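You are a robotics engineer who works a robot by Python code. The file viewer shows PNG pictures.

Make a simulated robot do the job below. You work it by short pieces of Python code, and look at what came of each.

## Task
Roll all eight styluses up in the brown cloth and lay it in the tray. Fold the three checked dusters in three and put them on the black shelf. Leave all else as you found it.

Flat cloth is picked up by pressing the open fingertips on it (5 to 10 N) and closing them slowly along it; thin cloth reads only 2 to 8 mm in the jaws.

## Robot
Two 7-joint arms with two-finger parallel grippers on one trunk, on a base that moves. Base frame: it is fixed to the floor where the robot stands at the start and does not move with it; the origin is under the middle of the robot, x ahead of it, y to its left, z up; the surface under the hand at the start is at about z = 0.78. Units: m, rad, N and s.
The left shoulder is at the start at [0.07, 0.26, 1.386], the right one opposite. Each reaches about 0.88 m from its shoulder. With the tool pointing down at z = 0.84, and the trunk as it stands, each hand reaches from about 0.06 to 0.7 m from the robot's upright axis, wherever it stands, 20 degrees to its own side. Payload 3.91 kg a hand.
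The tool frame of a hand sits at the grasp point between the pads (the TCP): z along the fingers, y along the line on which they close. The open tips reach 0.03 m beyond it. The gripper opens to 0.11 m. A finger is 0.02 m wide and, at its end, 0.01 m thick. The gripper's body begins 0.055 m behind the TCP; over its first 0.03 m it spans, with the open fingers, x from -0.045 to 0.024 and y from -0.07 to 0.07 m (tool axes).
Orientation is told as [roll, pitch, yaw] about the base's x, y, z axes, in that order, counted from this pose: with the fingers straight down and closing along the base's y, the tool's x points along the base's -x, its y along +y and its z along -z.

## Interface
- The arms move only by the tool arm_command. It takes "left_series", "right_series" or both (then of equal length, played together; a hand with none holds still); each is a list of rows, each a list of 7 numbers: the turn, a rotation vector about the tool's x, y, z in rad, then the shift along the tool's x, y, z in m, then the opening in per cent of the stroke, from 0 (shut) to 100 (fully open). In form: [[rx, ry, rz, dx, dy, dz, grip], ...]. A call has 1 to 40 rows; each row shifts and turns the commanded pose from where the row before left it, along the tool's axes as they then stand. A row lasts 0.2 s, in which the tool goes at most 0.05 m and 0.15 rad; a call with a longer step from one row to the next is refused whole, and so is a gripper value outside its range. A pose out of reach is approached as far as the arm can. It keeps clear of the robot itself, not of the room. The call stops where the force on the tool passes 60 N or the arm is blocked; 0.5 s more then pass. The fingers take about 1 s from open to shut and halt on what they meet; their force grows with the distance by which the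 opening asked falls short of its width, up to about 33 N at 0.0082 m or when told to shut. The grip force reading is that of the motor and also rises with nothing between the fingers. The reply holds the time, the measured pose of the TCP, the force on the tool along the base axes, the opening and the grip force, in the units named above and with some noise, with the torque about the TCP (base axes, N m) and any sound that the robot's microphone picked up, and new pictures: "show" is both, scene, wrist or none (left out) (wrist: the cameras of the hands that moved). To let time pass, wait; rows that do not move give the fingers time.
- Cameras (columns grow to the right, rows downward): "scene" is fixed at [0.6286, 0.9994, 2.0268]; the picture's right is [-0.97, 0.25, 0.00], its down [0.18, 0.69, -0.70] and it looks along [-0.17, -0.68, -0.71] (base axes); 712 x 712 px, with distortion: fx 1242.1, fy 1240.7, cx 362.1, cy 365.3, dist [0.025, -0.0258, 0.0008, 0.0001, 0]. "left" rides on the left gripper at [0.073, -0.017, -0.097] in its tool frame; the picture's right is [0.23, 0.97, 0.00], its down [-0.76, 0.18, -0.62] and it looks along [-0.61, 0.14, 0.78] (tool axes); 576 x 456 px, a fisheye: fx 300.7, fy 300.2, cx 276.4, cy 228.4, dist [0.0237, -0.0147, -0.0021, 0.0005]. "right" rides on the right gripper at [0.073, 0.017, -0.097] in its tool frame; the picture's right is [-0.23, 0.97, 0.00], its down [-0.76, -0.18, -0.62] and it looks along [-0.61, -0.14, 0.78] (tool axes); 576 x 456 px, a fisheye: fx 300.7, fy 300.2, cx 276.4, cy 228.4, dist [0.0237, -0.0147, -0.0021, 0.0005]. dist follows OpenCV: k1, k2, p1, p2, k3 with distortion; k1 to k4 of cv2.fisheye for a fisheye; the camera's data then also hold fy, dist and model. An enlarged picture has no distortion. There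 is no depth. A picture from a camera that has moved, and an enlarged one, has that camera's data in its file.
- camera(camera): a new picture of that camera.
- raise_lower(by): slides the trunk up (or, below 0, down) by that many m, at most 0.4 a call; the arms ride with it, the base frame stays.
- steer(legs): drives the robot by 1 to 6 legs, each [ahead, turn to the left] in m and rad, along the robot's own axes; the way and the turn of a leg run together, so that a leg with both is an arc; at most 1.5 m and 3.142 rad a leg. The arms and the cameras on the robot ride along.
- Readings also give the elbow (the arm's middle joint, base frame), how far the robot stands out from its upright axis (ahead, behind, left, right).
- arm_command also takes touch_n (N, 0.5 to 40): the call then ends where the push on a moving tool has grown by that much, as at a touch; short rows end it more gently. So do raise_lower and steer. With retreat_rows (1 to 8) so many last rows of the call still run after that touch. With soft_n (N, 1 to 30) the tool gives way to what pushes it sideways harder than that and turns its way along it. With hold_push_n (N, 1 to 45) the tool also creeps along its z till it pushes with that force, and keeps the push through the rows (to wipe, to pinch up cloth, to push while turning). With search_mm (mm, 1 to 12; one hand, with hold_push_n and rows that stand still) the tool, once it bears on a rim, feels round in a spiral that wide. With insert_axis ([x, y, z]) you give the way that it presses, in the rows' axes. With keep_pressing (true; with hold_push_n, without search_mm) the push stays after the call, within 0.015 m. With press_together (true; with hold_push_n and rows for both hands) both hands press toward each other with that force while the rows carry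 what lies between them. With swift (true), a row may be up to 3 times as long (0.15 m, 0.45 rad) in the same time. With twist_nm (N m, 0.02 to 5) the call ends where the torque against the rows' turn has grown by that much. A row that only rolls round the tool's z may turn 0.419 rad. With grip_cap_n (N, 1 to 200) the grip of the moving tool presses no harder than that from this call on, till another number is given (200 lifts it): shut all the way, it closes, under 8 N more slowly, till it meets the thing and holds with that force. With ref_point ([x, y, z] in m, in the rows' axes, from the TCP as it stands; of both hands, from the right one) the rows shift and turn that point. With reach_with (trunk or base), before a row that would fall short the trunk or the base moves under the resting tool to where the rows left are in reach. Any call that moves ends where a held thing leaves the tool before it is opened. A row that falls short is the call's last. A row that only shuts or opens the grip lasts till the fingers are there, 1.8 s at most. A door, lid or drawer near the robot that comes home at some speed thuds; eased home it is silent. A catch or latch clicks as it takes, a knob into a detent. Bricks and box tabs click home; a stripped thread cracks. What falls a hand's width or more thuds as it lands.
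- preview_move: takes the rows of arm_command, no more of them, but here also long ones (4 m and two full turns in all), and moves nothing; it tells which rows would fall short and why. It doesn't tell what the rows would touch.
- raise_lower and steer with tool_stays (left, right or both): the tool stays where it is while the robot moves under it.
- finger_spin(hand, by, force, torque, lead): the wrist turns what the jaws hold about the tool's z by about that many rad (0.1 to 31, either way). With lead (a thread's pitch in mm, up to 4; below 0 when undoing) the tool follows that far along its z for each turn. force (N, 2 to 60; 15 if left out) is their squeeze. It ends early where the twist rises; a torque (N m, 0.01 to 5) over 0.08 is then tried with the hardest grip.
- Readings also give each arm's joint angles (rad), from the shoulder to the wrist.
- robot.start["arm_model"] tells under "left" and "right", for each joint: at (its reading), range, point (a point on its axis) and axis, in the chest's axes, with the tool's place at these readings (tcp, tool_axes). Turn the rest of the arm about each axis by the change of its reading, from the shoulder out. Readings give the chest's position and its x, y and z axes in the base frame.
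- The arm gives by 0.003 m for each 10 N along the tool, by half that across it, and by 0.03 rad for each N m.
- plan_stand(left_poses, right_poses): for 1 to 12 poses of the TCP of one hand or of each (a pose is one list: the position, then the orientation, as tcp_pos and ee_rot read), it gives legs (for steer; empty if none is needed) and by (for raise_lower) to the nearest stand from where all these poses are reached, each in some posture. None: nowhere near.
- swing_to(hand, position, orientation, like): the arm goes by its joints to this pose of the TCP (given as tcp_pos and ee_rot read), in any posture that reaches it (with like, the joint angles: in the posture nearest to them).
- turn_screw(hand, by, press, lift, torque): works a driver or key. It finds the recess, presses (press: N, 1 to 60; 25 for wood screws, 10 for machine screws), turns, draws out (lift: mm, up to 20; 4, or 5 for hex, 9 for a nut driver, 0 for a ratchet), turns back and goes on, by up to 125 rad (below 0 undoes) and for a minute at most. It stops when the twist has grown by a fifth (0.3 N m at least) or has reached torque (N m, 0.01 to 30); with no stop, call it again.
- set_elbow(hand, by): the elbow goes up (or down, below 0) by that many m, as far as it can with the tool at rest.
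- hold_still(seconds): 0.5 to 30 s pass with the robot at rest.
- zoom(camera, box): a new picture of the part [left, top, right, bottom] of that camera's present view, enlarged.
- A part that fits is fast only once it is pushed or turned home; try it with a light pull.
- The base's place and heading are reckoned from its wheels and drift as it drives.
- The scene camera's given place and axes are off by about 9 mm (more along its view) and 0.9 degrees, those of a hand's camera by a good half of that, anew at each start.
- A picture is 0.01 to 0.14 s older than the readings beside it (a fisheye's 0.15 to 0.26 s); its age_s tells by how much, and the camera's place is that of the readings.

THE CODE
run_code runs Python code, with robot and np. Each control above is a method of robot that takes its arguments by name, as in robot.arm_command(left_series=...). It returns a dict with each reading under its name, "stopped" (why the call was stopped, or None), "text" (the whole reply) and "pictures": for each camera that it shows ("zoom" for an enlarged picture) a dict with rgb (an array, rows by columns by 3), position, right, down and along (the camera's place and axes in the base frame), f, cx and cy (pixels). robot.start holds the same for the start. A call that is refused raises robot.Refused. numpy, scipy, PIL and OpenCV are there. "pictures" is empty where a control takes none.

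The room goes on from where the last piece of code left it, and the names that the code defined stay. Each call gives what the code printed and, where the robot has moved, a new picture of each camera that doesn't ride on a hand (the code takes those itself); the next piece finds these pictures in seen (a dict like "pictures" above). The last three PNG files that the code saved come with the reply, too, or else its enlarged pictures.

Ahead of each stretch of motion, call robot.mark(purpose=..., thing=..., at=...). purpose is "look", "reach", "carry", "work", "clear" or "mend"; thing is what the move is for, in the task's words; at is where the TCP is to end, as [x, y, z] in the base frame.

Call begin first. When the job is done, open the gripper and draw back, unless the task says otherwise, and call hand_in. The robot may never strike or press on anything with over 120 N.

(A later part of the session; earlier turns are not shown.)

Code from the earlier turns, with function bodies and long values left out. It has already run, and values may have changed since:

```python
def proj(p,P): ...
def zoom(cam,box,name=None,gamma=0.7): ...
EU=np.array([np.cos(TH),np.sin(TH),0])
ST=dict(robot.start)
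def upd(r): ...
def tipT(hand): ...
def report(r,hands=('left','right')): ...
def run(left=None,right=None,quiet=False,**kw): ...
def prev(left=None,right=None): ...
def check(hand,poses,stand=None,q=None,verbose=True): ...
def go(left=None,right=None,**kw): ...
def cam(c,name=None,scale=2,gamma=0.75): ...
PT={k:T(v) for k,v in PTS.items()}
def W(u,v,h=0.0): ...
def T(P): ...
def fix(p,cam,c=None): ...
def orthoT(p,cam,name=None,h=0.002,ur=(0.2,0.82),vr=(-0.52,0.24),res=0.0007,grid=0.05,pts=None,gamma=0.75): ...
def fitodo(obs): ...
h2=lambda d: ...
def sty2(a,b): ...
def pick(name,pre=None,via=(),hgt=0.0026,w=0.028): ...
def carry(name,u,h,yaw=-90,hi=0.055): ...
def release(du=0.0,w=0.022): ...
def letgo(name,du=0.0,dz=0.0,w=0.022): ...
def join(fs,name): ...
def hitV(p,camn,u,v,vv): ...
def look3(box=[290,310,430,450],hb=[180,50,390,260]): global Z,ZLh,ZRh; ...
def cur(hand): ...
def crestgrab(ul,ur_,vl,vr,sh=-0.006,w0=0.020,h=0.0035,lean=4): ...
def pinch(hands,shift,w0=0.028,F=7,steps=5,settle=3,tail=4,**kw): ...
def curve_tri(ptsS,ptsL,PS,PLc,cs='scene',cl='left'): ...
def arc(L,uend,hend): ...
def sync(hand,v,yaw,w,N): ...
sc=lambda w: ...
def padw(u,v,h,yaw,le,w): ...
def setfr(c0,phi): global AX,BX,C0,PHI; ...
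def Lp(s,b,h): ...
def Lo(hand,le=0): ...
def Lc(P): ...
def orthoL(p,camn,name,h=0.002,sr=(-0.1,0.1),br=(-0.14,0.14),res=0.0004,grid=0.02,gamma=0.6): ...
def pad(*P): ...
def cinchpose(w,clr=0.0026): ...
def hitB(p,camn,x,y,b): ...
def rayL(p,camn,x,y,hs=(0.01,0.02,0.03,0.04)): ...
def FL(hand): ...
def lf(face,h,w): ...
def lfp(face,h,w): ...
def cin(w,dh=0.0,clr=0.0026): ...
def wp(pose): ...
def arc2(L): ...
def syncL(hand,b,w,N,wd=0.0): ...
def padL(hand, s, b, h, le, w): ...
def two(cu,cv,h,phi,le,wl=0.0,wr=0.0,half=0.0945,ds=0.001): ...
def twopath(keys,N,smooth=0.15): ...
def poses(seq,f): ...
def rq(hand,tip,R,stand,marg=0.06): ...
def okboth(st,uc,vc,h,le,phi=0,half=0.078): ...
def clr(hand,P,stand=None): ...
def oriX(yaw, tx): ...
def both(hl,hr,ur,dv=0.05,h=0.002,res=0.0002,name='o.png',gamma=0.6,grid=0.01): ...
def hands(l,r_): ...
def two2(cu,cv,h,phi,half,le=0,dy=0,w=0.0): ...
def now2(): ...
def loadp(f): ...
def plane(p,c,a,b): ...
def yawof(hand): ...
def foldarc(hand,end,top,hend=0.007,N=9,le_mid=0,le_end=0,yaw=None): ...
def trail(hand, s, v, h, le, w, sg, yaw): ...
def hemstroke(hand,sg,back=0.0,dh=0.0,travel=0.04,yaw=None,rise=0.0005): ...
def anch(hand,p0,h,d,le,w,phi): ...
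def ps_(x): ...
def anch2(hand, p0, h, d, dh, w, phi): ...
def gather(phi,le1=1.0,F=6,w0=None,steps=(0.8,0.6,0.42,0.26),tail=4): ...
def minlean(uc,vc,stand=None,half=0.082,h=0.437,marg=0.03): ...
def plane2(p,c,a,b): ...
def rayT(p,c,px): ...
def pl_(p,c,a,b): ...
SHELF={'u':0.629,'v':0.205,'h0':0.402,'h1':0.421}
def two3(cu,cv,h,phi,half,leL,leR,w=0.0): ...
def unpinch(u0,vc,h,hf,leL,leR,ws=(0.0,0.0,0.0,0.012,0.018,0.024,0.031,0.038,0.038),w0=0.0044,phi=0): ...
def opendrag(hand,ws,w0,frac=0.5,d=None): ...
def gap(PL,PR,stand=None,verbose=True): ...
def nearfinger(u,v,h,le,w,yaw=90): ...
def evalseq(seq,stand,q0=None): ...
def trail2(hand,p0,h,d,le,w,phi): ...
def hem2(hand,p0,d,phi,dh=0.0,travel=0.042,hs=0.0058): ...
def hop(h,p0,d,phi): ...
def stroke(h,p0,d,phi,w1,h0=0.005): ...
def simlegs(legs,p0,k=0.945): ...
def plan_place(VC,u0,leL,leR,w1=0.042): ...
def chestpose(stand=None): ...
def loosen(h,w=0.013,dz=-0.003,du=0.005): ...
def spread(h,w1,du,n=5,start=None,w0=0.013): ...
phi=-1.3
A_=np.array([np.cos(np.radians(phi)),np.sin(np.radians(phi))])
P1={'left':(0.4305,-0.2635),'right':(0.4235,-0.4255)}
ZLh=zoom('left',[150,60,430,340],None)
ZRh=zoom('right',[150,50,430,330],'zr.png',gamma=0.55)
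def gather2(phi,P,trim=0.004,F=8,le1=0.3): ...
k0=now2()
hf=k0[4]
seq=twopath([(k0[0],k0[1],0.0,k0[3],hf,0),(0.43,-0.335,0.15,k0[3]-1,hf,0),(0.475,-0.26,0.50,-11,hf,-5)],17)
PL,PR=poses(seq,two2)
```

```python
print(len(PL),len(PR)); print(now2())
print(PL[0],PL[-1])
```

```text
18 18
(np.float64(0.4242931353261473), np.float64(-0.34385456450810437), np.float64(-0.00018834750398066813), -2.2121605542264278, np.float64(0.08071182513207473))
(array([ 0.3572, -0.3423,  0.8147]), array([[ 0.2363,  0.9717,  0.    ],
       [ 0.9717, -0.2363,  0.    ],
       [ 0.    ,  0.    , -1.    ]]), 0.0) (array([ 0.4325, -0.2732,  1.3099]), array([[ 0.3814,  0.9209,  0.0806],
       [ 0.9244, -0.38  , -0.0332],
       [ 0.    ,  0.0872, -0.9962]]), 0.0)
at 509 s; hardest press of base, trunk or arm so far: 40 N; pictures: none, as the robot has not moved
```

```python
for p,q in zip(PL,PR): print(np.round(T(p[0]),3),np.round(T(q[0]),3),p[2],q[2])
gap(PL,PR)
robot.mark(purpose='carry',thing='green checked duster',at=[float(x) for x in PL[-1][0]])
r=go(PL,PR)
print(now2())
```

```text
[ 0.428 -0.263  0.035] [ 0.421 -0.424  0.035] 0.0 0.0
[ 0.428 -0.262  0.048] [ 0.422 -0.423  0.048] 0.0 0.0
[ 0.429 -0.261  0.07 ] [ 0.422 -0.422  0.07 ] 0.0 0.0
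[ 0.431 -0.259  0.099] [ 0.423 -0.42   0.099] 0.0 0.0
[ 0.432 -0.257  0.134] [ 0.424 -0.418  0.134] 0.0 0.0
[ 0.435 -0.254  0.173] [ 0.425 -0.416  0.173] 0.0 0.0
[ 0.44  -0.247  0.216] [ 0.429 -0.408  0.216] 0.0 0.0
[ 0.447 -0.237  0.26 ] [ 0.433 -0.398  0.26 ] 0.0 0.0
[ 0.453 -0.228  0.304] [ 0.437 -0.389  0.304] 0.0 0.0
[ 0.46  -0.219  0.348] [ 0.441 -0.379  0.348] 0.0 0.0
[ 0.467 -0.21   0.39 ] [ 0.444 -0.37   0.39 ] 0.0 0.0
[ 0.472 -0.202  0.429] [ 0.448 -0.361  0.429] 0.0 0.0
[ 0.478 -0.194  0.463] [ 0.451 -0.354  0.463] 0.0 0.0
[ 0.482 -0.188  0.491] [ 0.453 -0.347  0.491] 0.0 0.0
[ 0.485 -0.184  0.512] [ 0.455 -0.343  0.512] 0.0 0.0
[ 0.487 -0.181  0.525] [ 0.457 -0.34   0.525] 0.0 0.0
[ 0.488 -0.18   0.53 ] [ 0.457 -0.339  0.53 ] 0.0 0.0
[ 0.488 -0.18   0.53 ] [ 0.457 -0.339  0.53 ] 0.0 0.0
arm gap [0.161 0.161 0.161 0.161 0.161 0.161 0.155 0.152 0.152 0.156 0.161 0.161 0.161 0.161 0.161 0.161 0.161 0.161]
left tip [ 0.4925 -0.1792  0.4999] rpy [   4.7   -0.3 -102.1] F [-0.4, -1.2, 0.0] w 0.0039 gf 23.9 q [ 2.18  0.16 -1.74  2.16 -1.2   0.39  2.05] elb [0.53 0.05 0.86]
right tip [ 0.4623 -0.3405  0.5009] rpy [-4.5 -0.1 77.6] F [0.7, 1.0, 0.0] w 0.0057 gf 25.0 q [ 2.21  0.3  -1.79  2.25 -1.19  0.39  1.95] elb [ 0.39 -0.56  0.86]
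t 512.6 chest 1.4239 ["left joints allow a turn about the tool's z of: [5.061, -0.873]", "right joints allow a turn about the tool's z of: [1.047, -4.887]", 'hardest press of base, trunk or arm so far: 40 N', 'stops so far: 1']
(np.float64(0.47741360214227646), np.float64(-0.25985903513773045), np.float64(0.5003974016859983), -10.585400647395304, np.float64(0.08207124640634234))
at 513 s; hardest press of base, trunk or arm so far: 40 N; pictures: scene
```

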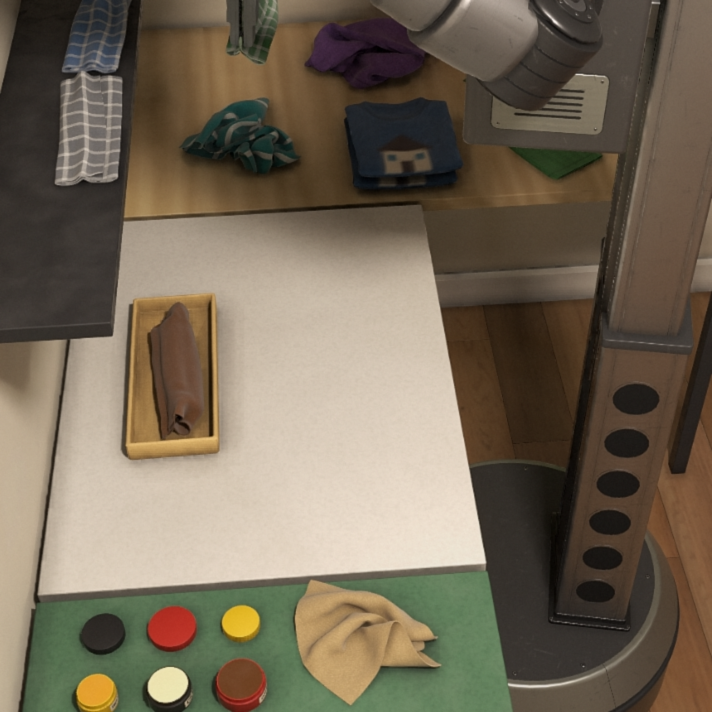

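```python
from PIL import Image
a=robot.camera(camera='left')['pictures']['left']; b=robot.camera(camera='right')['pictures']['right']
Image.fromarray(np.hstack([a['rgb'],b['rgb']])).save('hang.png')
z=robot.zoom(camera='scene',box=[170,0,330,160])['pictures']['zoom']
Image.fromarray(z['rgb']).save('hang2.png')
```

```text
at 513 s; hardest press of base, trunk or arm so far: 40 N; pictures: hang.png, hang2.png
```

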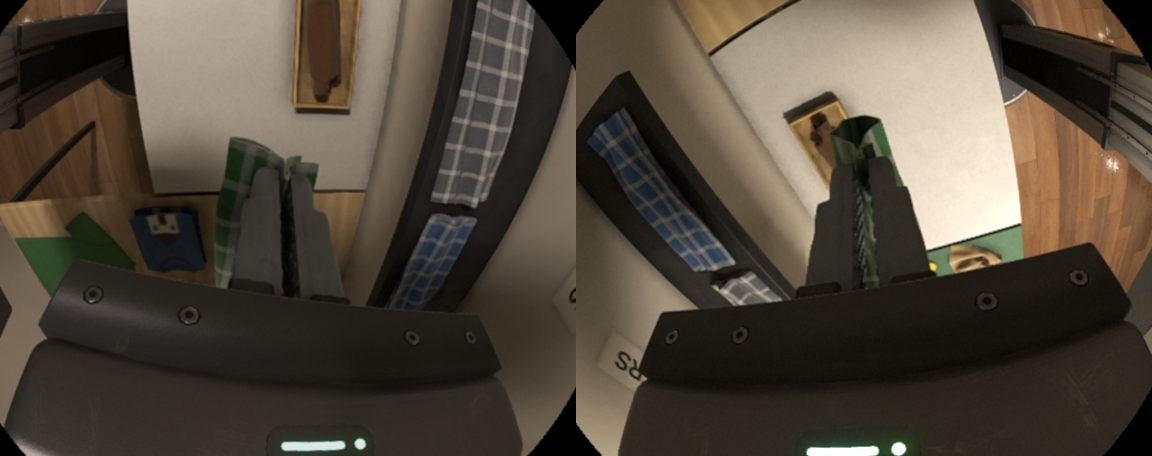

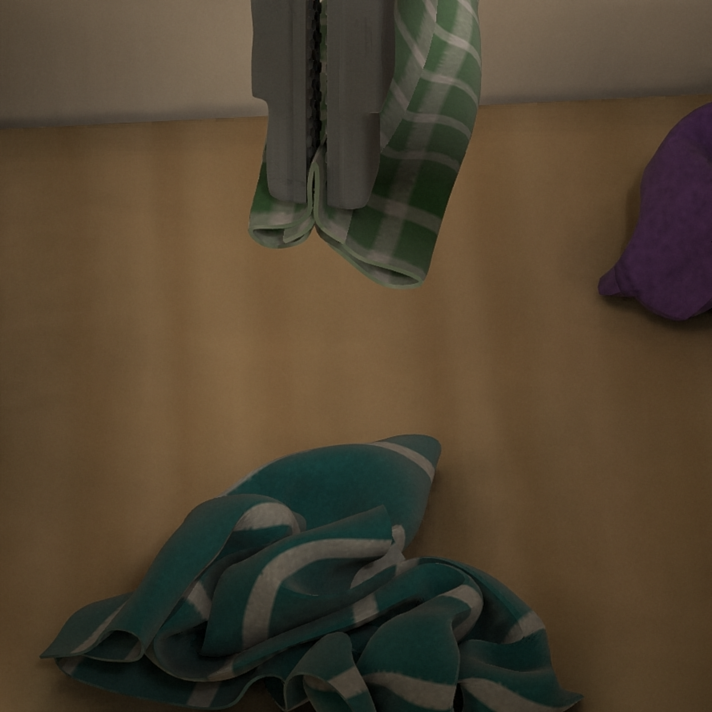

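```python
simlegs([[0.03,0.48]],(0.092,-0.156,-11.9))
simlegs([[0.02,0.48]],(0.092,-0.156,-11.9))
print(SHELF)
print(ST['robot x, y, heading'] if 'robot x, y, heading' in ST else [k for k in ST])
```

```text
leg 1 end [ 0.122 -0.155 14.089] clear [0.079, 0.132, 0.06]
leg 1 end [ 0.112 -0.156 14.089] clear [0.083, 0.135, 0.064]
{'u': 0.629, 'v': 0.205, 'h0': 0.402, 'h1': 0.421}
[0.0509, -0.1691, -0.408]
at 513 s; hardest press of base, trunk or arm so far: 40 N; pictures: none, as the robot has not moved
```

```python
q0=(np.array(ST['left_joint angles']),np.array(ST['right_joint angles']))
for d,a in ((0.03,0.48),(0.035,0.48),(0.035,0.42),(0.035,0.54),(0.035,0.6)):
    x,y,th=0.092,-0.156,np.radians(-11.9)
    for i in range(40):
        th+=a*0.945/80;x+=d/40*np.cos(th);y+=d/40*np.sin(th);th+=a*0.945/80
    st=(x,y,np.degrees(th),1.425)
    c=np.array([x,y])+np.array([[np.cos(th),-np.sin(th)],[np.sin(th),np.cos(th)]])@[0.398,-0.022]
    ph=np.degrees(th)+1.3
    seq=twopath([(c[0],c[1],0.50,ph,0.081,-5),(0.60,0.06,0.497,2,0.081,-4),(0.675,0.082,0.468,0,0.081,-1),(0.70,0.082,0.4275,0,0.081,0)],12,smooth=0.1)
    seq+= [(0.685,0.082,0.423,0,0.081,0),(0.71,0.082,0.423,0,0.081,0)]
    R_=evalseq(seq,st,q0)
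    print(d,a,np.round(st,3),'ik',R_[:,0].max().round(4),'shelf',R_[:,1].min().round(3),'gap',np.round(R_[:,2],3),'q4',R_[-3,3:].round(2),R_[-1,3:].round(2))
```

```text
0.03 0.48 [ 0.122 -0.155 14.089  1.425] ik 0.0001 shelf 0.122 gap [0.162 0.162 0.162 0.162 0.162 0.162 0.156 0.146 0.137 0.134 0.132 0.131 0.137 0.128] q4 [1.17 1.04] [1.1  0.98]
0.035 0.48 [ 0.127 -0.155 14.089  1.425] ik 0.0001 shelf 0.122 gap [0.162 0.162 0.162 0.162 0.162 0.162 0.157 0.148 0.139 0.136 0.134 0.133 0.139 0.13 ] q4 [1.2  1.07] [1.13 1.01]
0.035 0.42 [ 0.127 -0.156 10.841  1.425] ik 0.0002 shelf 0.122 gap [0.162 0.162 0.162 0.162 0.162 0.162 0.159 0.15  0.141 0.138 0.136 0.135 0.14  0.132] q4 [1.29 0.95] [1.23 0.88]
0.035 0.54 [ 0.127 -0.154 17.338  1.425] ik 0.0002 shelf 0.122 gap [0.162 0.162 0.162 0.162 0.162 0.162 0.154 0.145 0.137 0.134 0.132 0.131 0.137 0.127] q4 [1.1  1.18] [1.02 1.13]
0.035 0.6 [ 0.126 -0.153 20.587  1.425] ik 0.0001 shelf 0.122 gap [0.162 0.162 0.162 0.162 0.162 0.16  0.152 0.143 0.134 0.131 0.129 0.128 0.134 0.124] q4 [0.98 1.28] [0.89 1.23]
at 513 s; hardest press of base, trunk or arm so far: 40 N; pictures: none, as the robot has not moved
```

```python
robot.mark(purpose='carry',thing='green checked duster',at=[float(x) for x in W(0.515,-0.01,0.53)])
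r=upd(robot.steer(legs=[[0.034,0.45]]));report(r)
print(now2(),ST['robot x, y, heading'])
a=cam('left','l.png');b=cam('right','r.png')
print(PT)
```

```text
left tip [0.4924 0.0096 0.4998] rpy [  4.7  -0.4 -74.8] F [0.2, -1.2, -0.1] w 0.0039 gf 23.6 q [ 2.18  0.16 -1.74  2.16 -1.2   0.39  2.05] elb [0.42 0.23 0.86]
right tip [ 0.5405 -0.1476  0.5004] rpy [ -4.5  -0.1 105.1] F [0.2, 1.6, 0.0] w 0.0057 gf 24.9 q [ 2.21  0.3  -1.79  2.25 -1.19  0.38  1.95] elb [ 0.58 -0.38  0.86]
t 514.8 chest 1.4239 ['hardest press of base, trunk or arm so far: 40 N', 'stops so far: 1']
(np.float64(0.516483739658424), np.float64(-0.06899425183804204), np.float64(0.5000975810800712), 17.00148493056915, np.float64(0.08221145772435667)) [0.0853, -0.1755, 0.075]
{'bdFL': array([ 0.4726, -0.2856,  0.0015]), 'bdFR': array([ 0.4598, -0.4823,  0.0014]), 'bdNL': array([ 0.2649, -0.2711,  0.0014]), 'bdNR': array([ 0.2529, -0.468 ,  0.0014]), 'blkF': array([0.4752, 0.1084, 0.0062]), 'blkN': array([0.3236, 0.11  , 0.0059]), 'bluF': array([0.4837, 0.1603, 0.0058]), 'bluN': array([0.3317, 0.1601, 0.0059]), 'brFL': array([ 0.5278, -0.0104,  0.0014]), 'brFR': array([ 0.5236, -0.2495,  0.0014]), 'brNL': array([ 0.2692, -0.0042,  0.0014]), 'brNR': array([ 0.2632, -0.2431,  0.0014]), 'gdNL': array([ 0.494 , -0.288 ,  0.0012]), 'gdNR': array([ 0.4919, -0.4843,  0.0014]), 'grL': array([0.7312, 0.0146, 0.0059]), 'grR': array([ 0.7292, -0.1378,  0.0056]), 'orL': array([0.5807, 0.1888, 0.0056]), 'orR': array([0.5916, 0.0391, 0.0058]), 'purF': array([0.4739, 0.0333, 0.0057]), 'purN': array([0.3225, 0.0256, 0.0059]), 'redL': array([0.5211, 0.1762, 0.0057]), 'redR': array([0.51  , 0.0249, 0.0065]), 'tabFL': array([ 0.7794,  0.2149, -0.0001]), 'tabNL': array([ 0.2395,  0.2141, -0.0001]), 'tabNR': array([ 0.2388, -0.4964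, -0.0001]), 'tealL': array([0.279 , 0.1764, 0.0059]), 'yelF': array([ 0.5383, -0.2697,  0.0057]), 'yelN': array([ 0.3866, -0.2677,  0.0059]), 'tealR': array([0.2833, 0.0255, 0.006 ]), 'tabFR': array([ 0.7787, -0.4964,  0.    ])}
at 515 s; hardest press of base, trunk or arm so far: 40 N; pictures: scene, l.png, r.png
```

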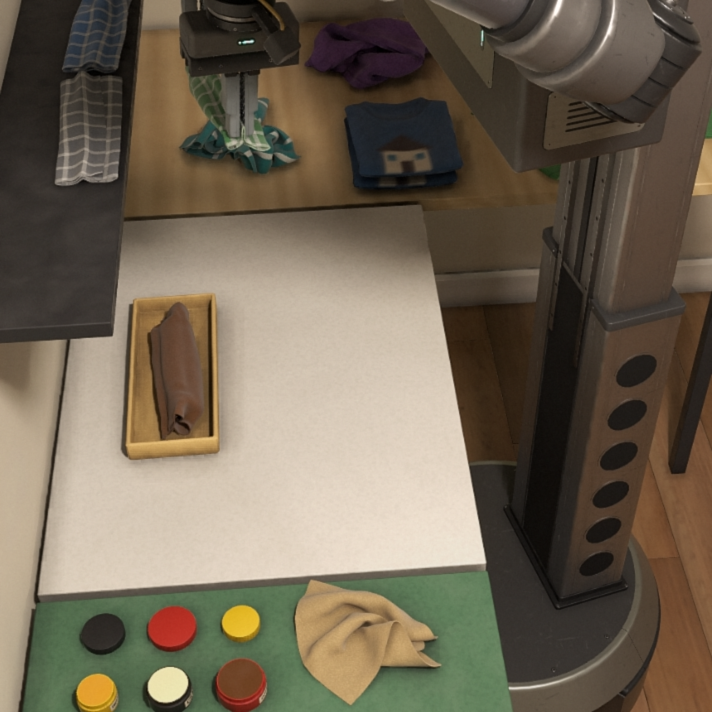

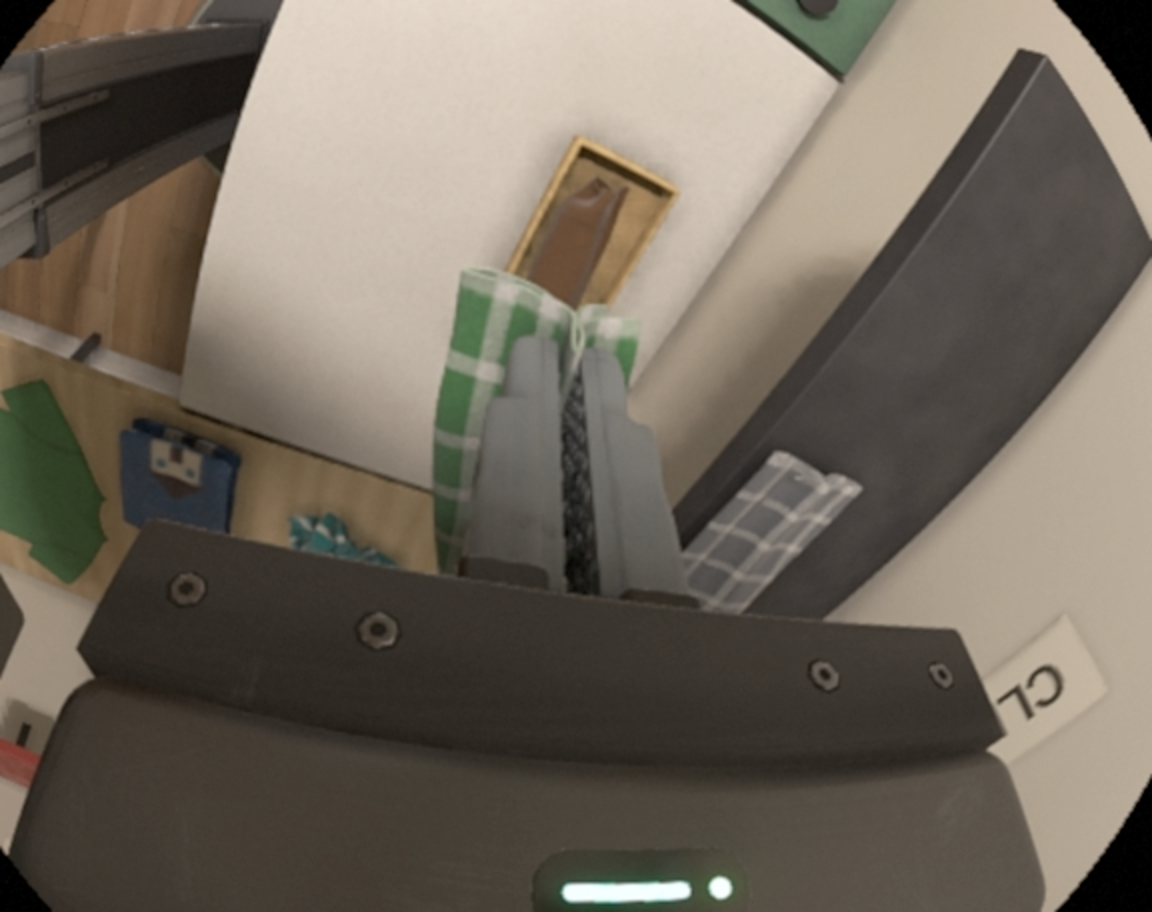

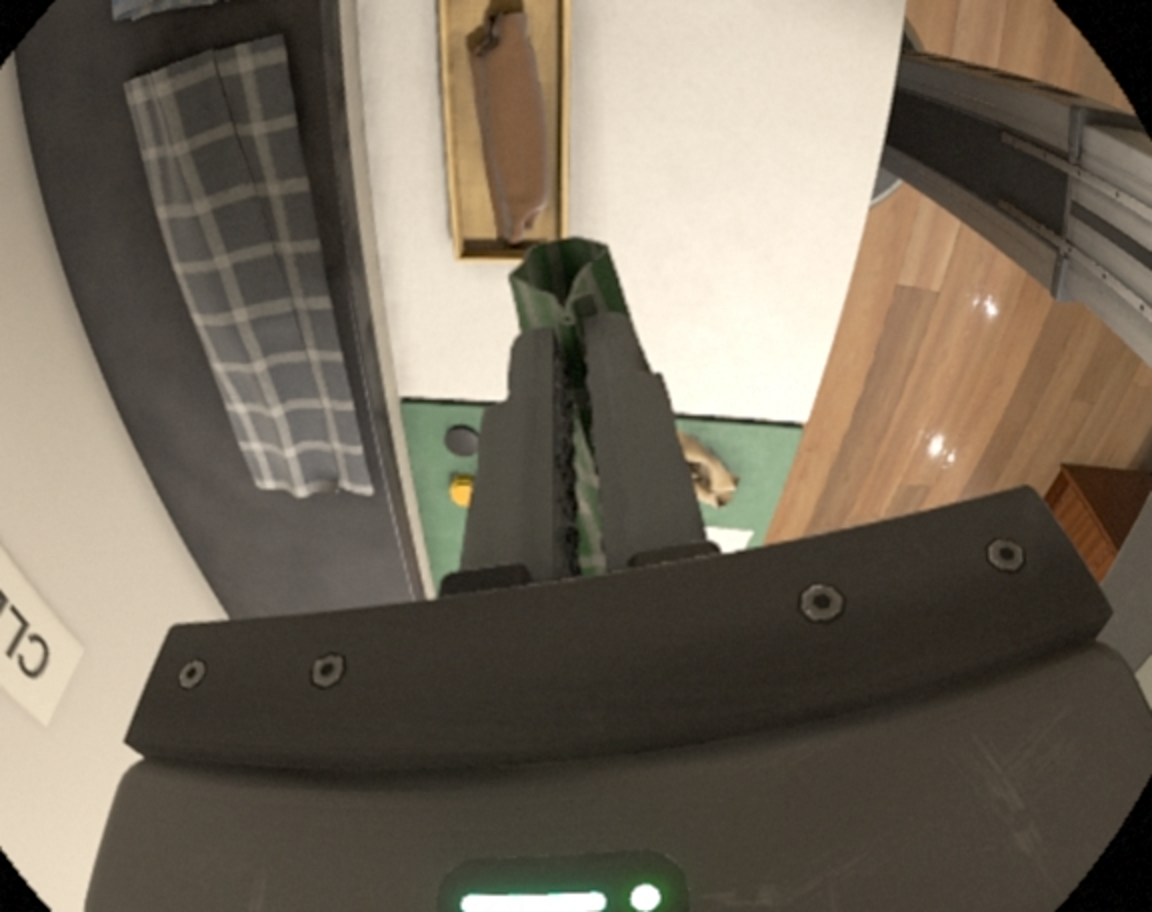

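```python
Za=zoom('left',[380,0,460,80],'z1.png');Zb=zoom('left',[55,165,135,245],'z2.png');Zc=zoom('right',[360,170,440,250],'z3.png');Zd=zoom('right',[165,160,245,240],'z4.png')
ims=[np.array(Image.open(f'z{i}.png')) for i in (1,2,3,4)];print([i.shape for i in ims])
Image.fromarray(np.vstack([np.hstack(ims[:2]),np.hstack(ims[2:])])).save('zz.png')
import os
for i in (1,2,3,4): os.remove(f'z{i}.png')
for nm,Z,c,k in (('a',Za,'left','tabFL'),('b',Zb,'left','tabNR'),('c',Zc,'right','tabNL'),('d',Zd,'right','tabFL')):
    print(nm,k,proj(fix(Z,c),W(*PT[k])))
```

```text
[(576, 576, 3), (576, 576, 3), (576, 576, 3), (576, 576, 3)]
a tabFL [227.5421 402.6991]
b tabNR [267.5177 278.4018]
c tabNL [261.8701 308.5651]
d tabFL [226.9911 260.1495]
at 515 s; hardest press of base, trunk or arm so far: 40 N; pictures: zz.png
```

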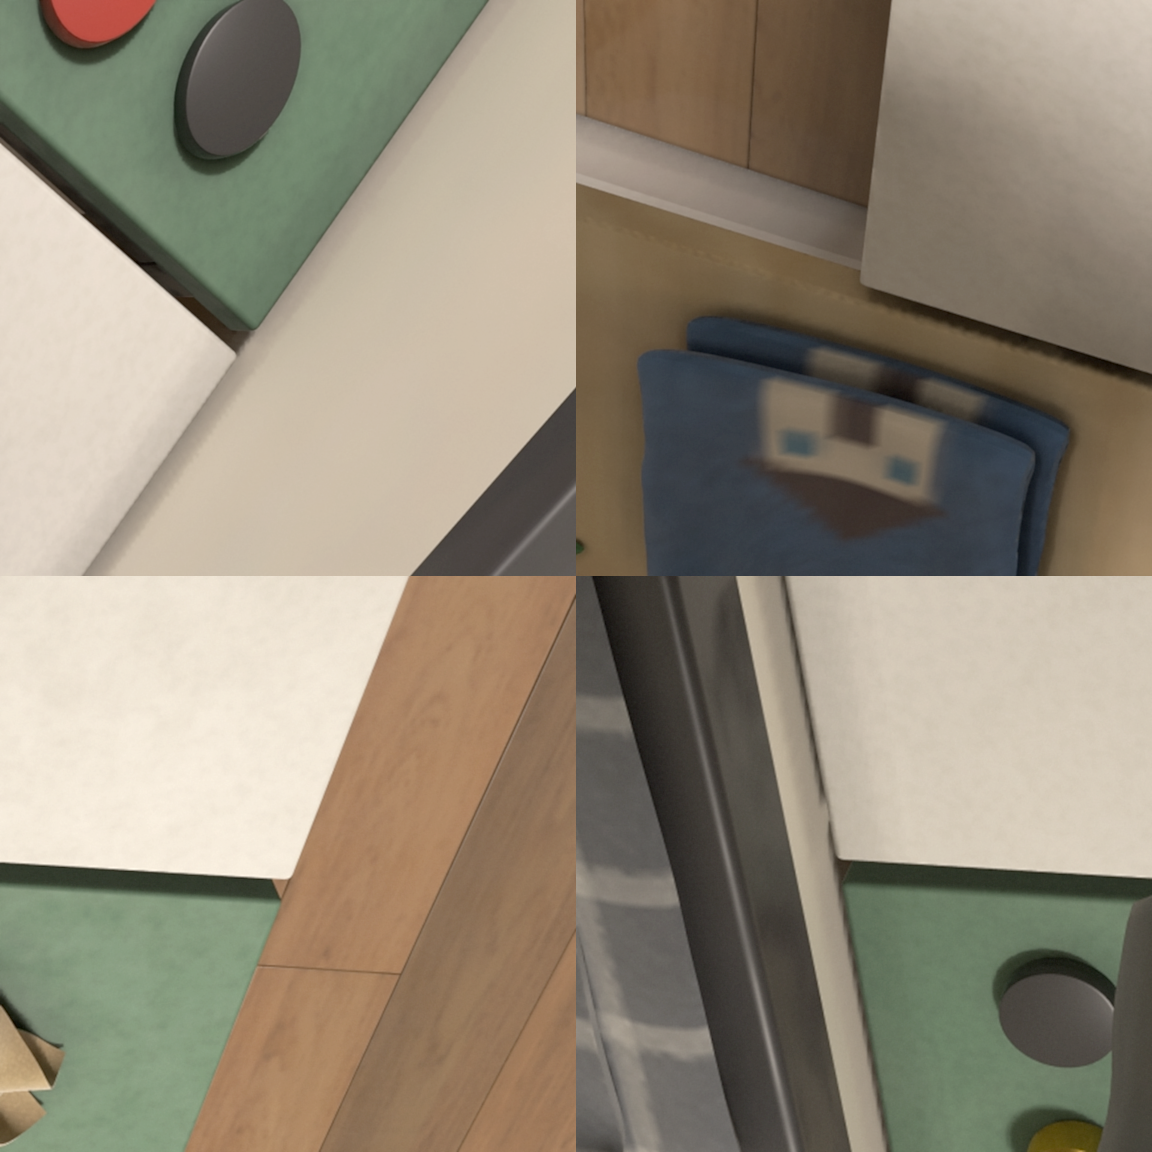

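```python
fitodo([('left',Za,{'tabFL':(238,355)}),('left',Zb,{'tabNR':(860-576,285)}),('right',Zc,{'tabNL':(292,879-576)}),('right',Zd,{'tabFL':(840-576,859-576)})])
print(now2()); print('stand',np.round(T(np.r_[ST['robot x, y, heading'][:2],0.78]),3))
orthoT(a,'left','o1.png',h=0.421,ur=(0.58,0.82),vr=(-0.15,0.26),res=0.0005,grid=0.02)
orthoT(b,'right','o2.png',h=0.421,ur=(0.58,0.82),vr=(-0.30,0.11),res=0.0005,grid=0.02)
```

```text
odo [-0.0175 -0.0074  0.0024] res mm [ 0.6  3.8 -0.1  1.4  0.6 -1.7 -1.2 -2.9]
(np.float64(0.5206248562562377), np.float64(-0.07431850196924839), np.float64(0.500097581080071), 15.444962272886166, np.float64(0.08221145772435667))
stand [ 0.13  -0.148 -0.   ]
at 515 s; hardest press of base, trunk or arm so far: 40 N; pictures: o1.png, o2.png
```

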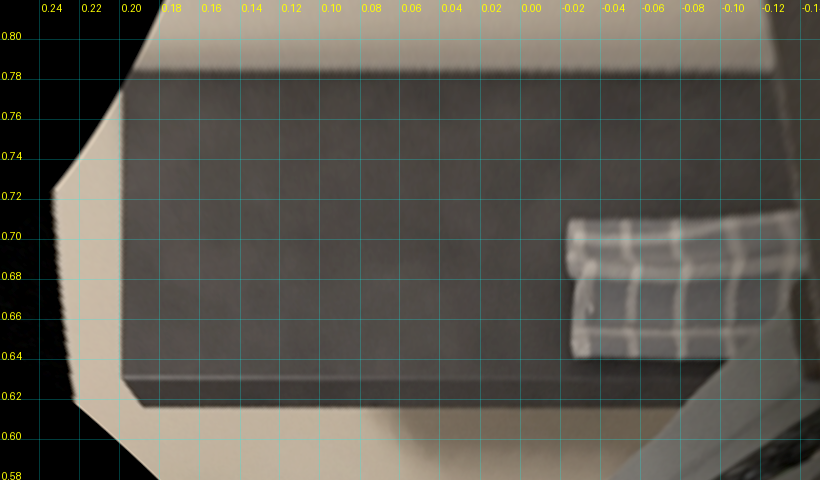

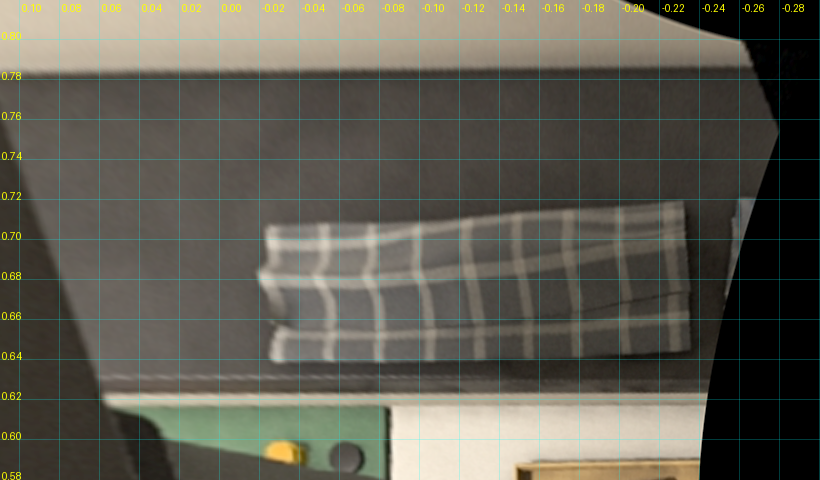

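```python
Z1=zoom('scene',[170,60,300,190],'z1.png');Z2=zoom('right',[230,95,350,215],'z2.png');Z3=zoom('left',[205,110,345,250],'z3.png')
for h in ('left','right'):
    t=tipT(h);print(h,t,proj(fix(Z1,'scene'),W(*t)))
```

```text
left [0.4987 0.0049 0.4998] [371.9949 405.9353]
right [ 0.5425 -0.1536  0.5004] [154.1659 -27.2336]
at 515 s; hardest press of base, trunk or arm so far: 40 N; pictures: z1.png, z2.png, z3.png
```

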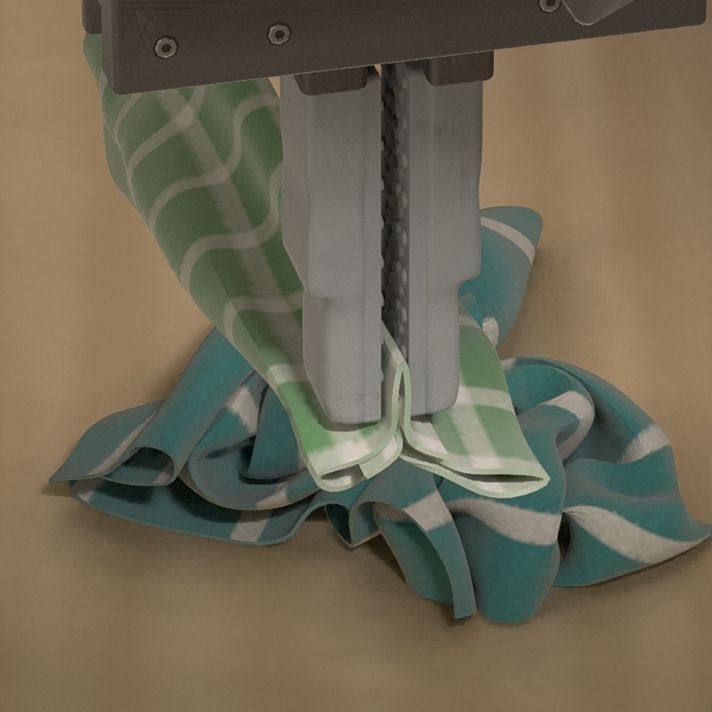

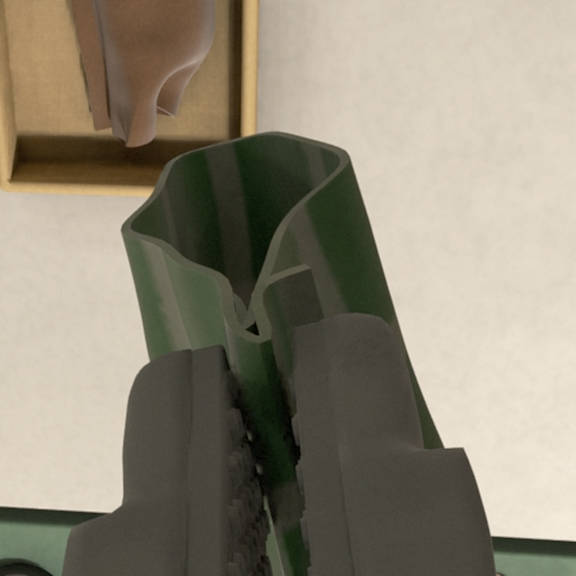

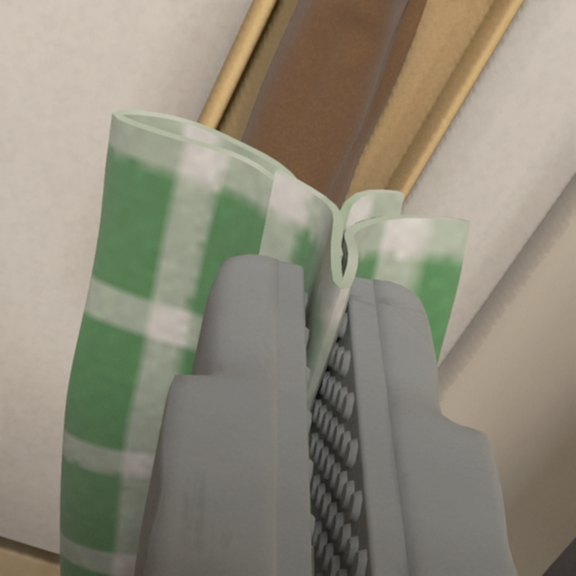

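```python
def sect(Z,c,pts,x0):
    q=fix(Z,c);p,R=cur(c);p=np.array(ST[c+'_tcp_pos'])
    for (px,py) in pts:
        d=np.array(q['along'])+np.array(q['right'])*(px-q['cx'])/q['f']+np.array(q['down'])*(py-q['cy'])/q['f']
        o=R.T@(np.array(q['position'])-p);dd=R.T@d;t=(x0-o[0])/dd[0];print((px,py),np.round(o+t*dd-[0,0,0.03],4))
for x0 in (0.02,0.024):
    print('right',x0);sect(Z2,'right',[(122,228),(165,160),(270,133),(348,155),(310,266),(250,340)],x0)
    print('left',x0);sect(Z3,'left',[(112,113),(278,172),(345,287),(400,192),(469,220)],x0)
```

```text
right 0.02
(122, 228) [ 0.02   -0.0105  0.0131]
(165, 160) [ 0.02   -0.0063  0.0313]
(270, 133) [0.02   0.0064 0.0316]
(348, 155) [0.02   0.0146 0.0184]
(310, 266) [ 0.02    0.009  -0.0077]
(250, 340) [ 0.02   0.003 -0.02 ]
left 0.02
(112, 113) [ 0.02   -0.0275  0.0052]
(278, 172) [ 0.02   -0.0077 -0.0014]
(345, 287) [ 0.02   -0.0008 -0.0257]
(400, 192) [0.02   0.0069 0.0005]
(469, 220) [ 0.02    0.0149 -0.0033]
right 0.024
(122, 228) [ 0.024  -0.0087  0.0022]
(165, 160) [ 0.024  -0.0048  0.019 ]
(270, 133) [0.024  0.0069 0.0193]
(348, 155) [0.024  0.0144 0.0071]
(310, 266) [ 0.024   0.0092 -0.0169]
(250, 340) [ 0.024   0.0037 -0.0282]
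left 0.024
(112, 113) [ 0.024  -0.0268 -0.0049]
(278, 172) [ 0.024  -0.0085 -0.011 ]
(345, 287) [ 0.024  -0.0021 -0.0335]
(400, 192) [ 0.024   0.005  -0.0093]
(469, 220) [ 0.024   0.0124 -0.0128]
at 515 s; hardest press of base, trunk or arm so far: 40 N; pictures: none, as the robot has not moved
```

```python
k0=now2();hf=0.0812;VC=0.087;u0=0.70
seq=twopath([(k0[0],k0[1],k0[2],k0[3],hf,-5,-5),(0.61,0.045,0.50,5,hf,-4,-4),(0.678,VC,0.489,0,hf,-1.5,-1.5),(0.692,VC,0.462,0,hf,0,0),(u0,VC,0.4275,0,hf,0,0)],14,smooth=0.08)
for s in seq: print(np.round(s,3))
PL,PR=poses(seq,two3);pad(PL,PR)
print(len(PL)); gap(PL,PR); check('left',PL); check('right',PR); prev(PL,PR)
```

```text
[ 0.523 -0.071  0.5   15.164  0.081 -4.973 -4.973]
[ 0.53  -0.062  0.5   14.359  0.081 -4.896 -4.896]
[ 0.541 -0.047  0.5   13.093  0.081 -4.775 -4.775]
[ 0.555 -0.029  0.5   11.443  0.081 -4.617 -4.617]
[ 0.572 -0.006  0.5    9.495  0.081 -4.43  -4.43 ]
[ 0.59   0.018  0.5    7.344  0.081 -4.224 -4.224]
[ 0.61   0.044  0.5    5.1    0.081 -3.98  -3.98 ]
[ 0.636  0.061  0.496  3.086  0.081 -3.043 -3.043]
[ 0.662  0.077  0.492  1.183  0.081 -2.092 -2.092]
[ 0.682  0.087  0.481  0.001  0.081 -1.07  -1.07 ]
[ 0.692  0.087  0.46   0.     0.081 -0.048 -0.048]
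[0.696 0.087 0.443 0.    0.081 0.    0.   ]
[0.699 0.087 0.431 0.    0.081 0.    0.   ]
[0.7   0.087 0.428 0.    0.081 0.    0.   ]
15
arm gap [0.162 0.163 0.162 0.162 0.162 0.162 0.161 0.153 0.144 0.135 0.132 0.133 0.134 0.134 0.134]
left 15 {'shelf': 0.0065, 'wall': 0.0261, 'table': 0.4275, 'ik': 0.0001} q end [ 1.97  0.16 -2.19  1.22 -1.18  0.55  0.8 ]
right 15 {'shelf': 0.0065, 'wall': 0.026, 'table': 0.4275, 'ik': 0.0001} q end [ 1.95 -0.18 -2.12  1.09 -1.17  0.62  1.54]
15 rows: every row is in reach
at 515 s; hardest press of base, trunk or arm so far: 40 N; pictures: scene
```

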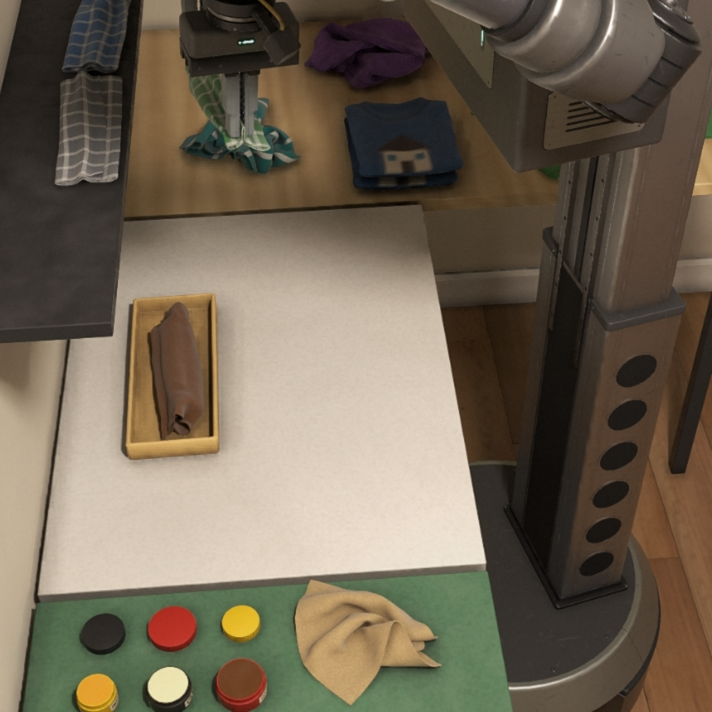

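```python
robot.mark(purpose='carry',thing='green checked duster',at=[float(x) for x in PL[-1][0]])
r=go(PL,PR);print(now2())
ZL=zoom('left',[190,100,370,280],'z1.png');ZR=zoom('right',[200,100,380,280],'z2.png')
Z1=zoom('scene',[0,160,180,340],'z3.png')
```

```text
left tip [0.7003 0.1665 0.428 ] rpy [  0.2   0.1 -89.8] F [0.2, -0.1, 0.5] w 0.0039 gf 23.4 q [ 1.96  0.16 -2.17  1.22 -1.2   0.54  0.8 ] elb [0.47 0.24 0.77]
right tip [0.6999 0.0041 0.4272] rpy [-0.2  0.  90.1] F [0.3, 0.3, 0.0] w 0.0057 gf 24.6 q [ 1.96 -0.18 -2.12  1.1  -1.18  0.61  1.54] elb [ 0.57 -0.21  0.77]
t 518.1 chest 1.4234 ["left joints allow a turn about the tool's z of: [4.014, -2.269]", "right joints allow a turn about the tool's z of: [1.571, -4.887]", 'hardest press of base, trunk or arm so far: 40 N', 'stops so far: 1']
(np.float64(0.7000933525288224), np.float64(0.08530731848842107), np.float64(0.4276002699994298), -0.14257666902054475, np.float64(0.0811646746758892))
at 518 s; hardest press of base, trunk or arm so far: 40 N; pictures: scene, z1.png, z2.png, z3.png
```

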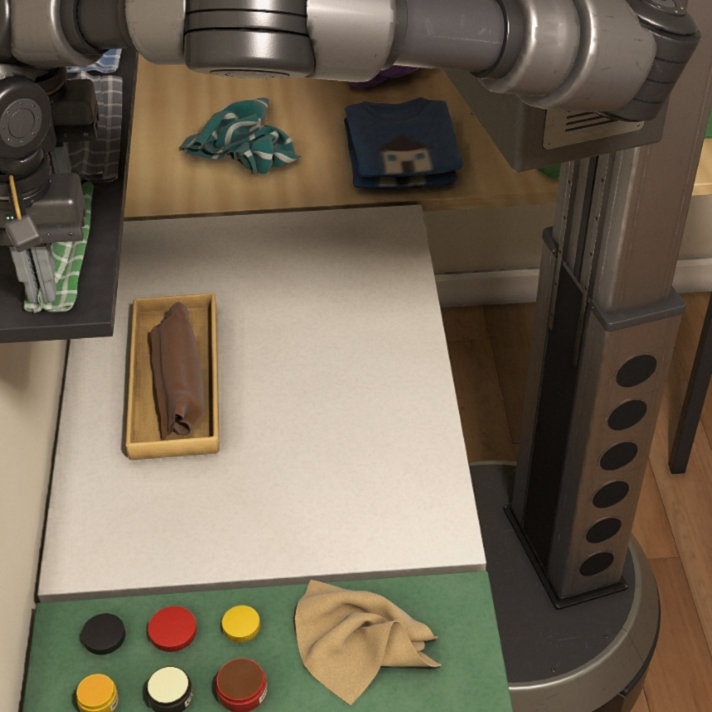

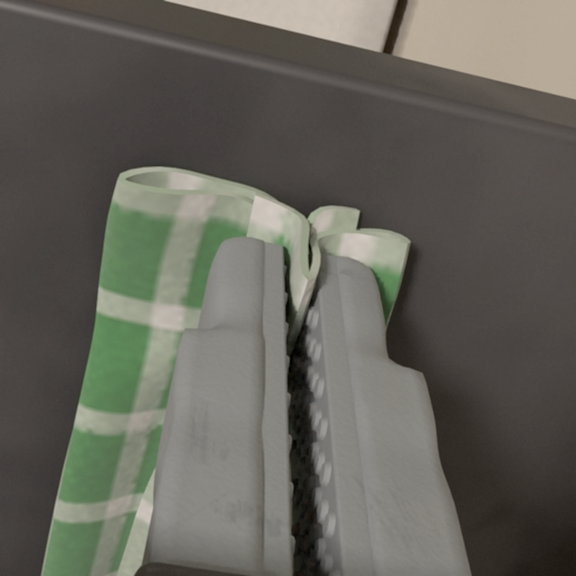

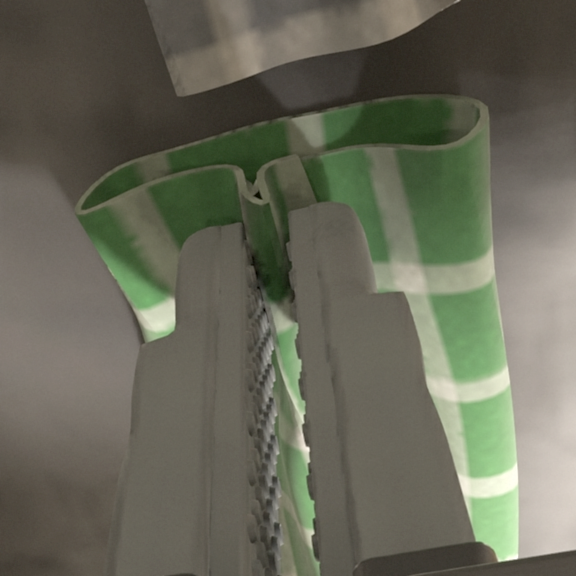

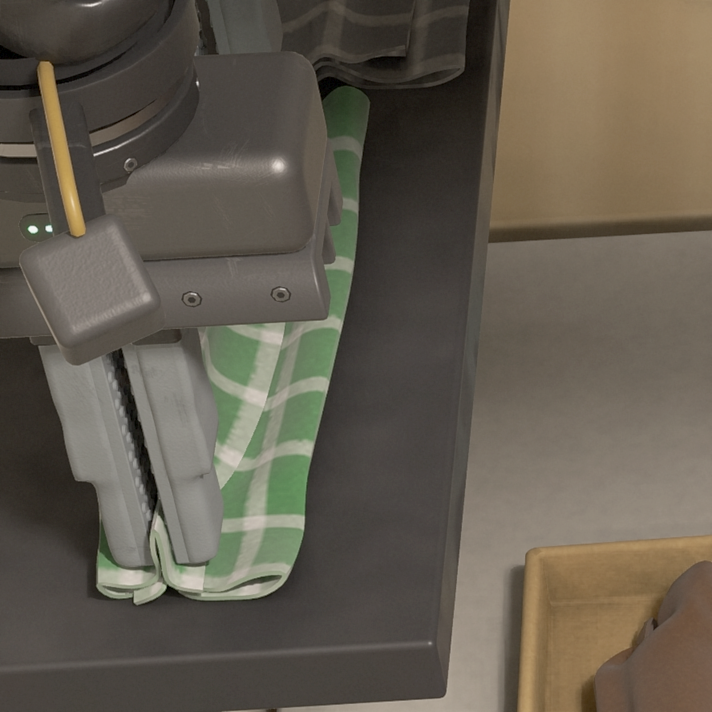

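```python
A=loosen('left',du=-0.004);B=loosen('right',du=-0.003)
A2=spread('left',0.037,-0.012,start=A[-1]);B2=spread('right',0.032,-0.0095,start=B[-1])
g=gap(A+A2,B+B2);check('left',A+A2);check('right',B+B2);t=prev(A+A2,B+B2)['text']
assert g>0.12 and 'fall short' not in t
robot.mark(purpose='work',thing='green checked duster',at=[float(x) for x in A2[-1][0]])
r=run(A,B)
A2=spread('left',0.037,-0.012);B2=spread('right',0.032,-0.0095)
r=run(A2,B2,hold_push_n=5)
ZL=zoom('left',[160,100,400,300],'z1.png');ZR=zoom('right',[180,100,420,300],'z2.png')
Z1=zoom('scene',[0,160,180,340],'z3.png')
```

```text
arm gap [0.135 0.135 0.135 0.135 0.136 0.137 0.137 0.138 0.139 0.139]
left 10 {'shelf': 0.0039, 'wall': 0.0285, 'table': 0.4249, 'ik': 0.0001} q end [ 1.97  0.21 -2.14  1.32 -1.19  0.49  0.85]
right 10 {'shelf': 0.0031, 'wall': 0.0284, 'table': 0.4241, 'ik': 0.0} q end [ 1.95 -0.16 -2.08  1.16 -1.18  0.57  1.59]
10 rows: every row is in reach
left tip [0.6958 0.1672 0.4255] rpy [  0.2   0.1 -89.9] F [0.4, -0.4, 0.8] w 0.013 gf 0.0 q [ 1.96  0.18 -2.16  1.25 -1.19  0.52  0.81] elb [0.47 0.25 0.77]
right tip [0.697  0.004  0.4247] rpy [-0.2  0.  90.2] F [0.0, 0.2, 0.1] w 0.0127 gf 0.1 q [ 1.95 -0.18 -2.11  1.12 -1.18  0.59  1.55] elb [ 0.57 -0.21  0.76]
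t 519.1 chest 1.4234 ["left joints allow a turn about the tool's z of: [4.014, -2.269]", "right joints allow a turn about the tool's z of: [1.571, -4.887]", 'hardest press of base, trunk or arm so far: 40 N', 'stops so far: 1']
left tip [0.6833 0.1667 0.4214] rpy [  0.4   0.3 -89.7] F [1.6, -0.5, 5.1] w 0.0369 gf 0.0 q [ 1.96  0.21 -2.14  1.32 -1.2   0.48  0.85] elb [0.46 0.26 0.77]
right tip [0.6872 0.0039 0.4213] rpy [-0.3 -0.1 90. ] F [1.6, 0.1, 4.4] w 0.0315 gf 0.1 q [ 1.95 -0.16 -2.08  1.16 -1.18  0.56  1.59] elb [ 0.58 -0.21  0.77]
t 521.0 chest 1.4234 ["left joints allow a turn about the tool's z of: [4.014, -2.269]", "right joints allow a turn about the tool's z of: [1.571, -4.887]", 'hardest press of base, trunk or arm so far: 40 N', 'stops so far: 1']
at 521 s; hardest press of base, trunk or arm so far: 40 N; pictures: scene, z1.png, z2.png, z3.png
```

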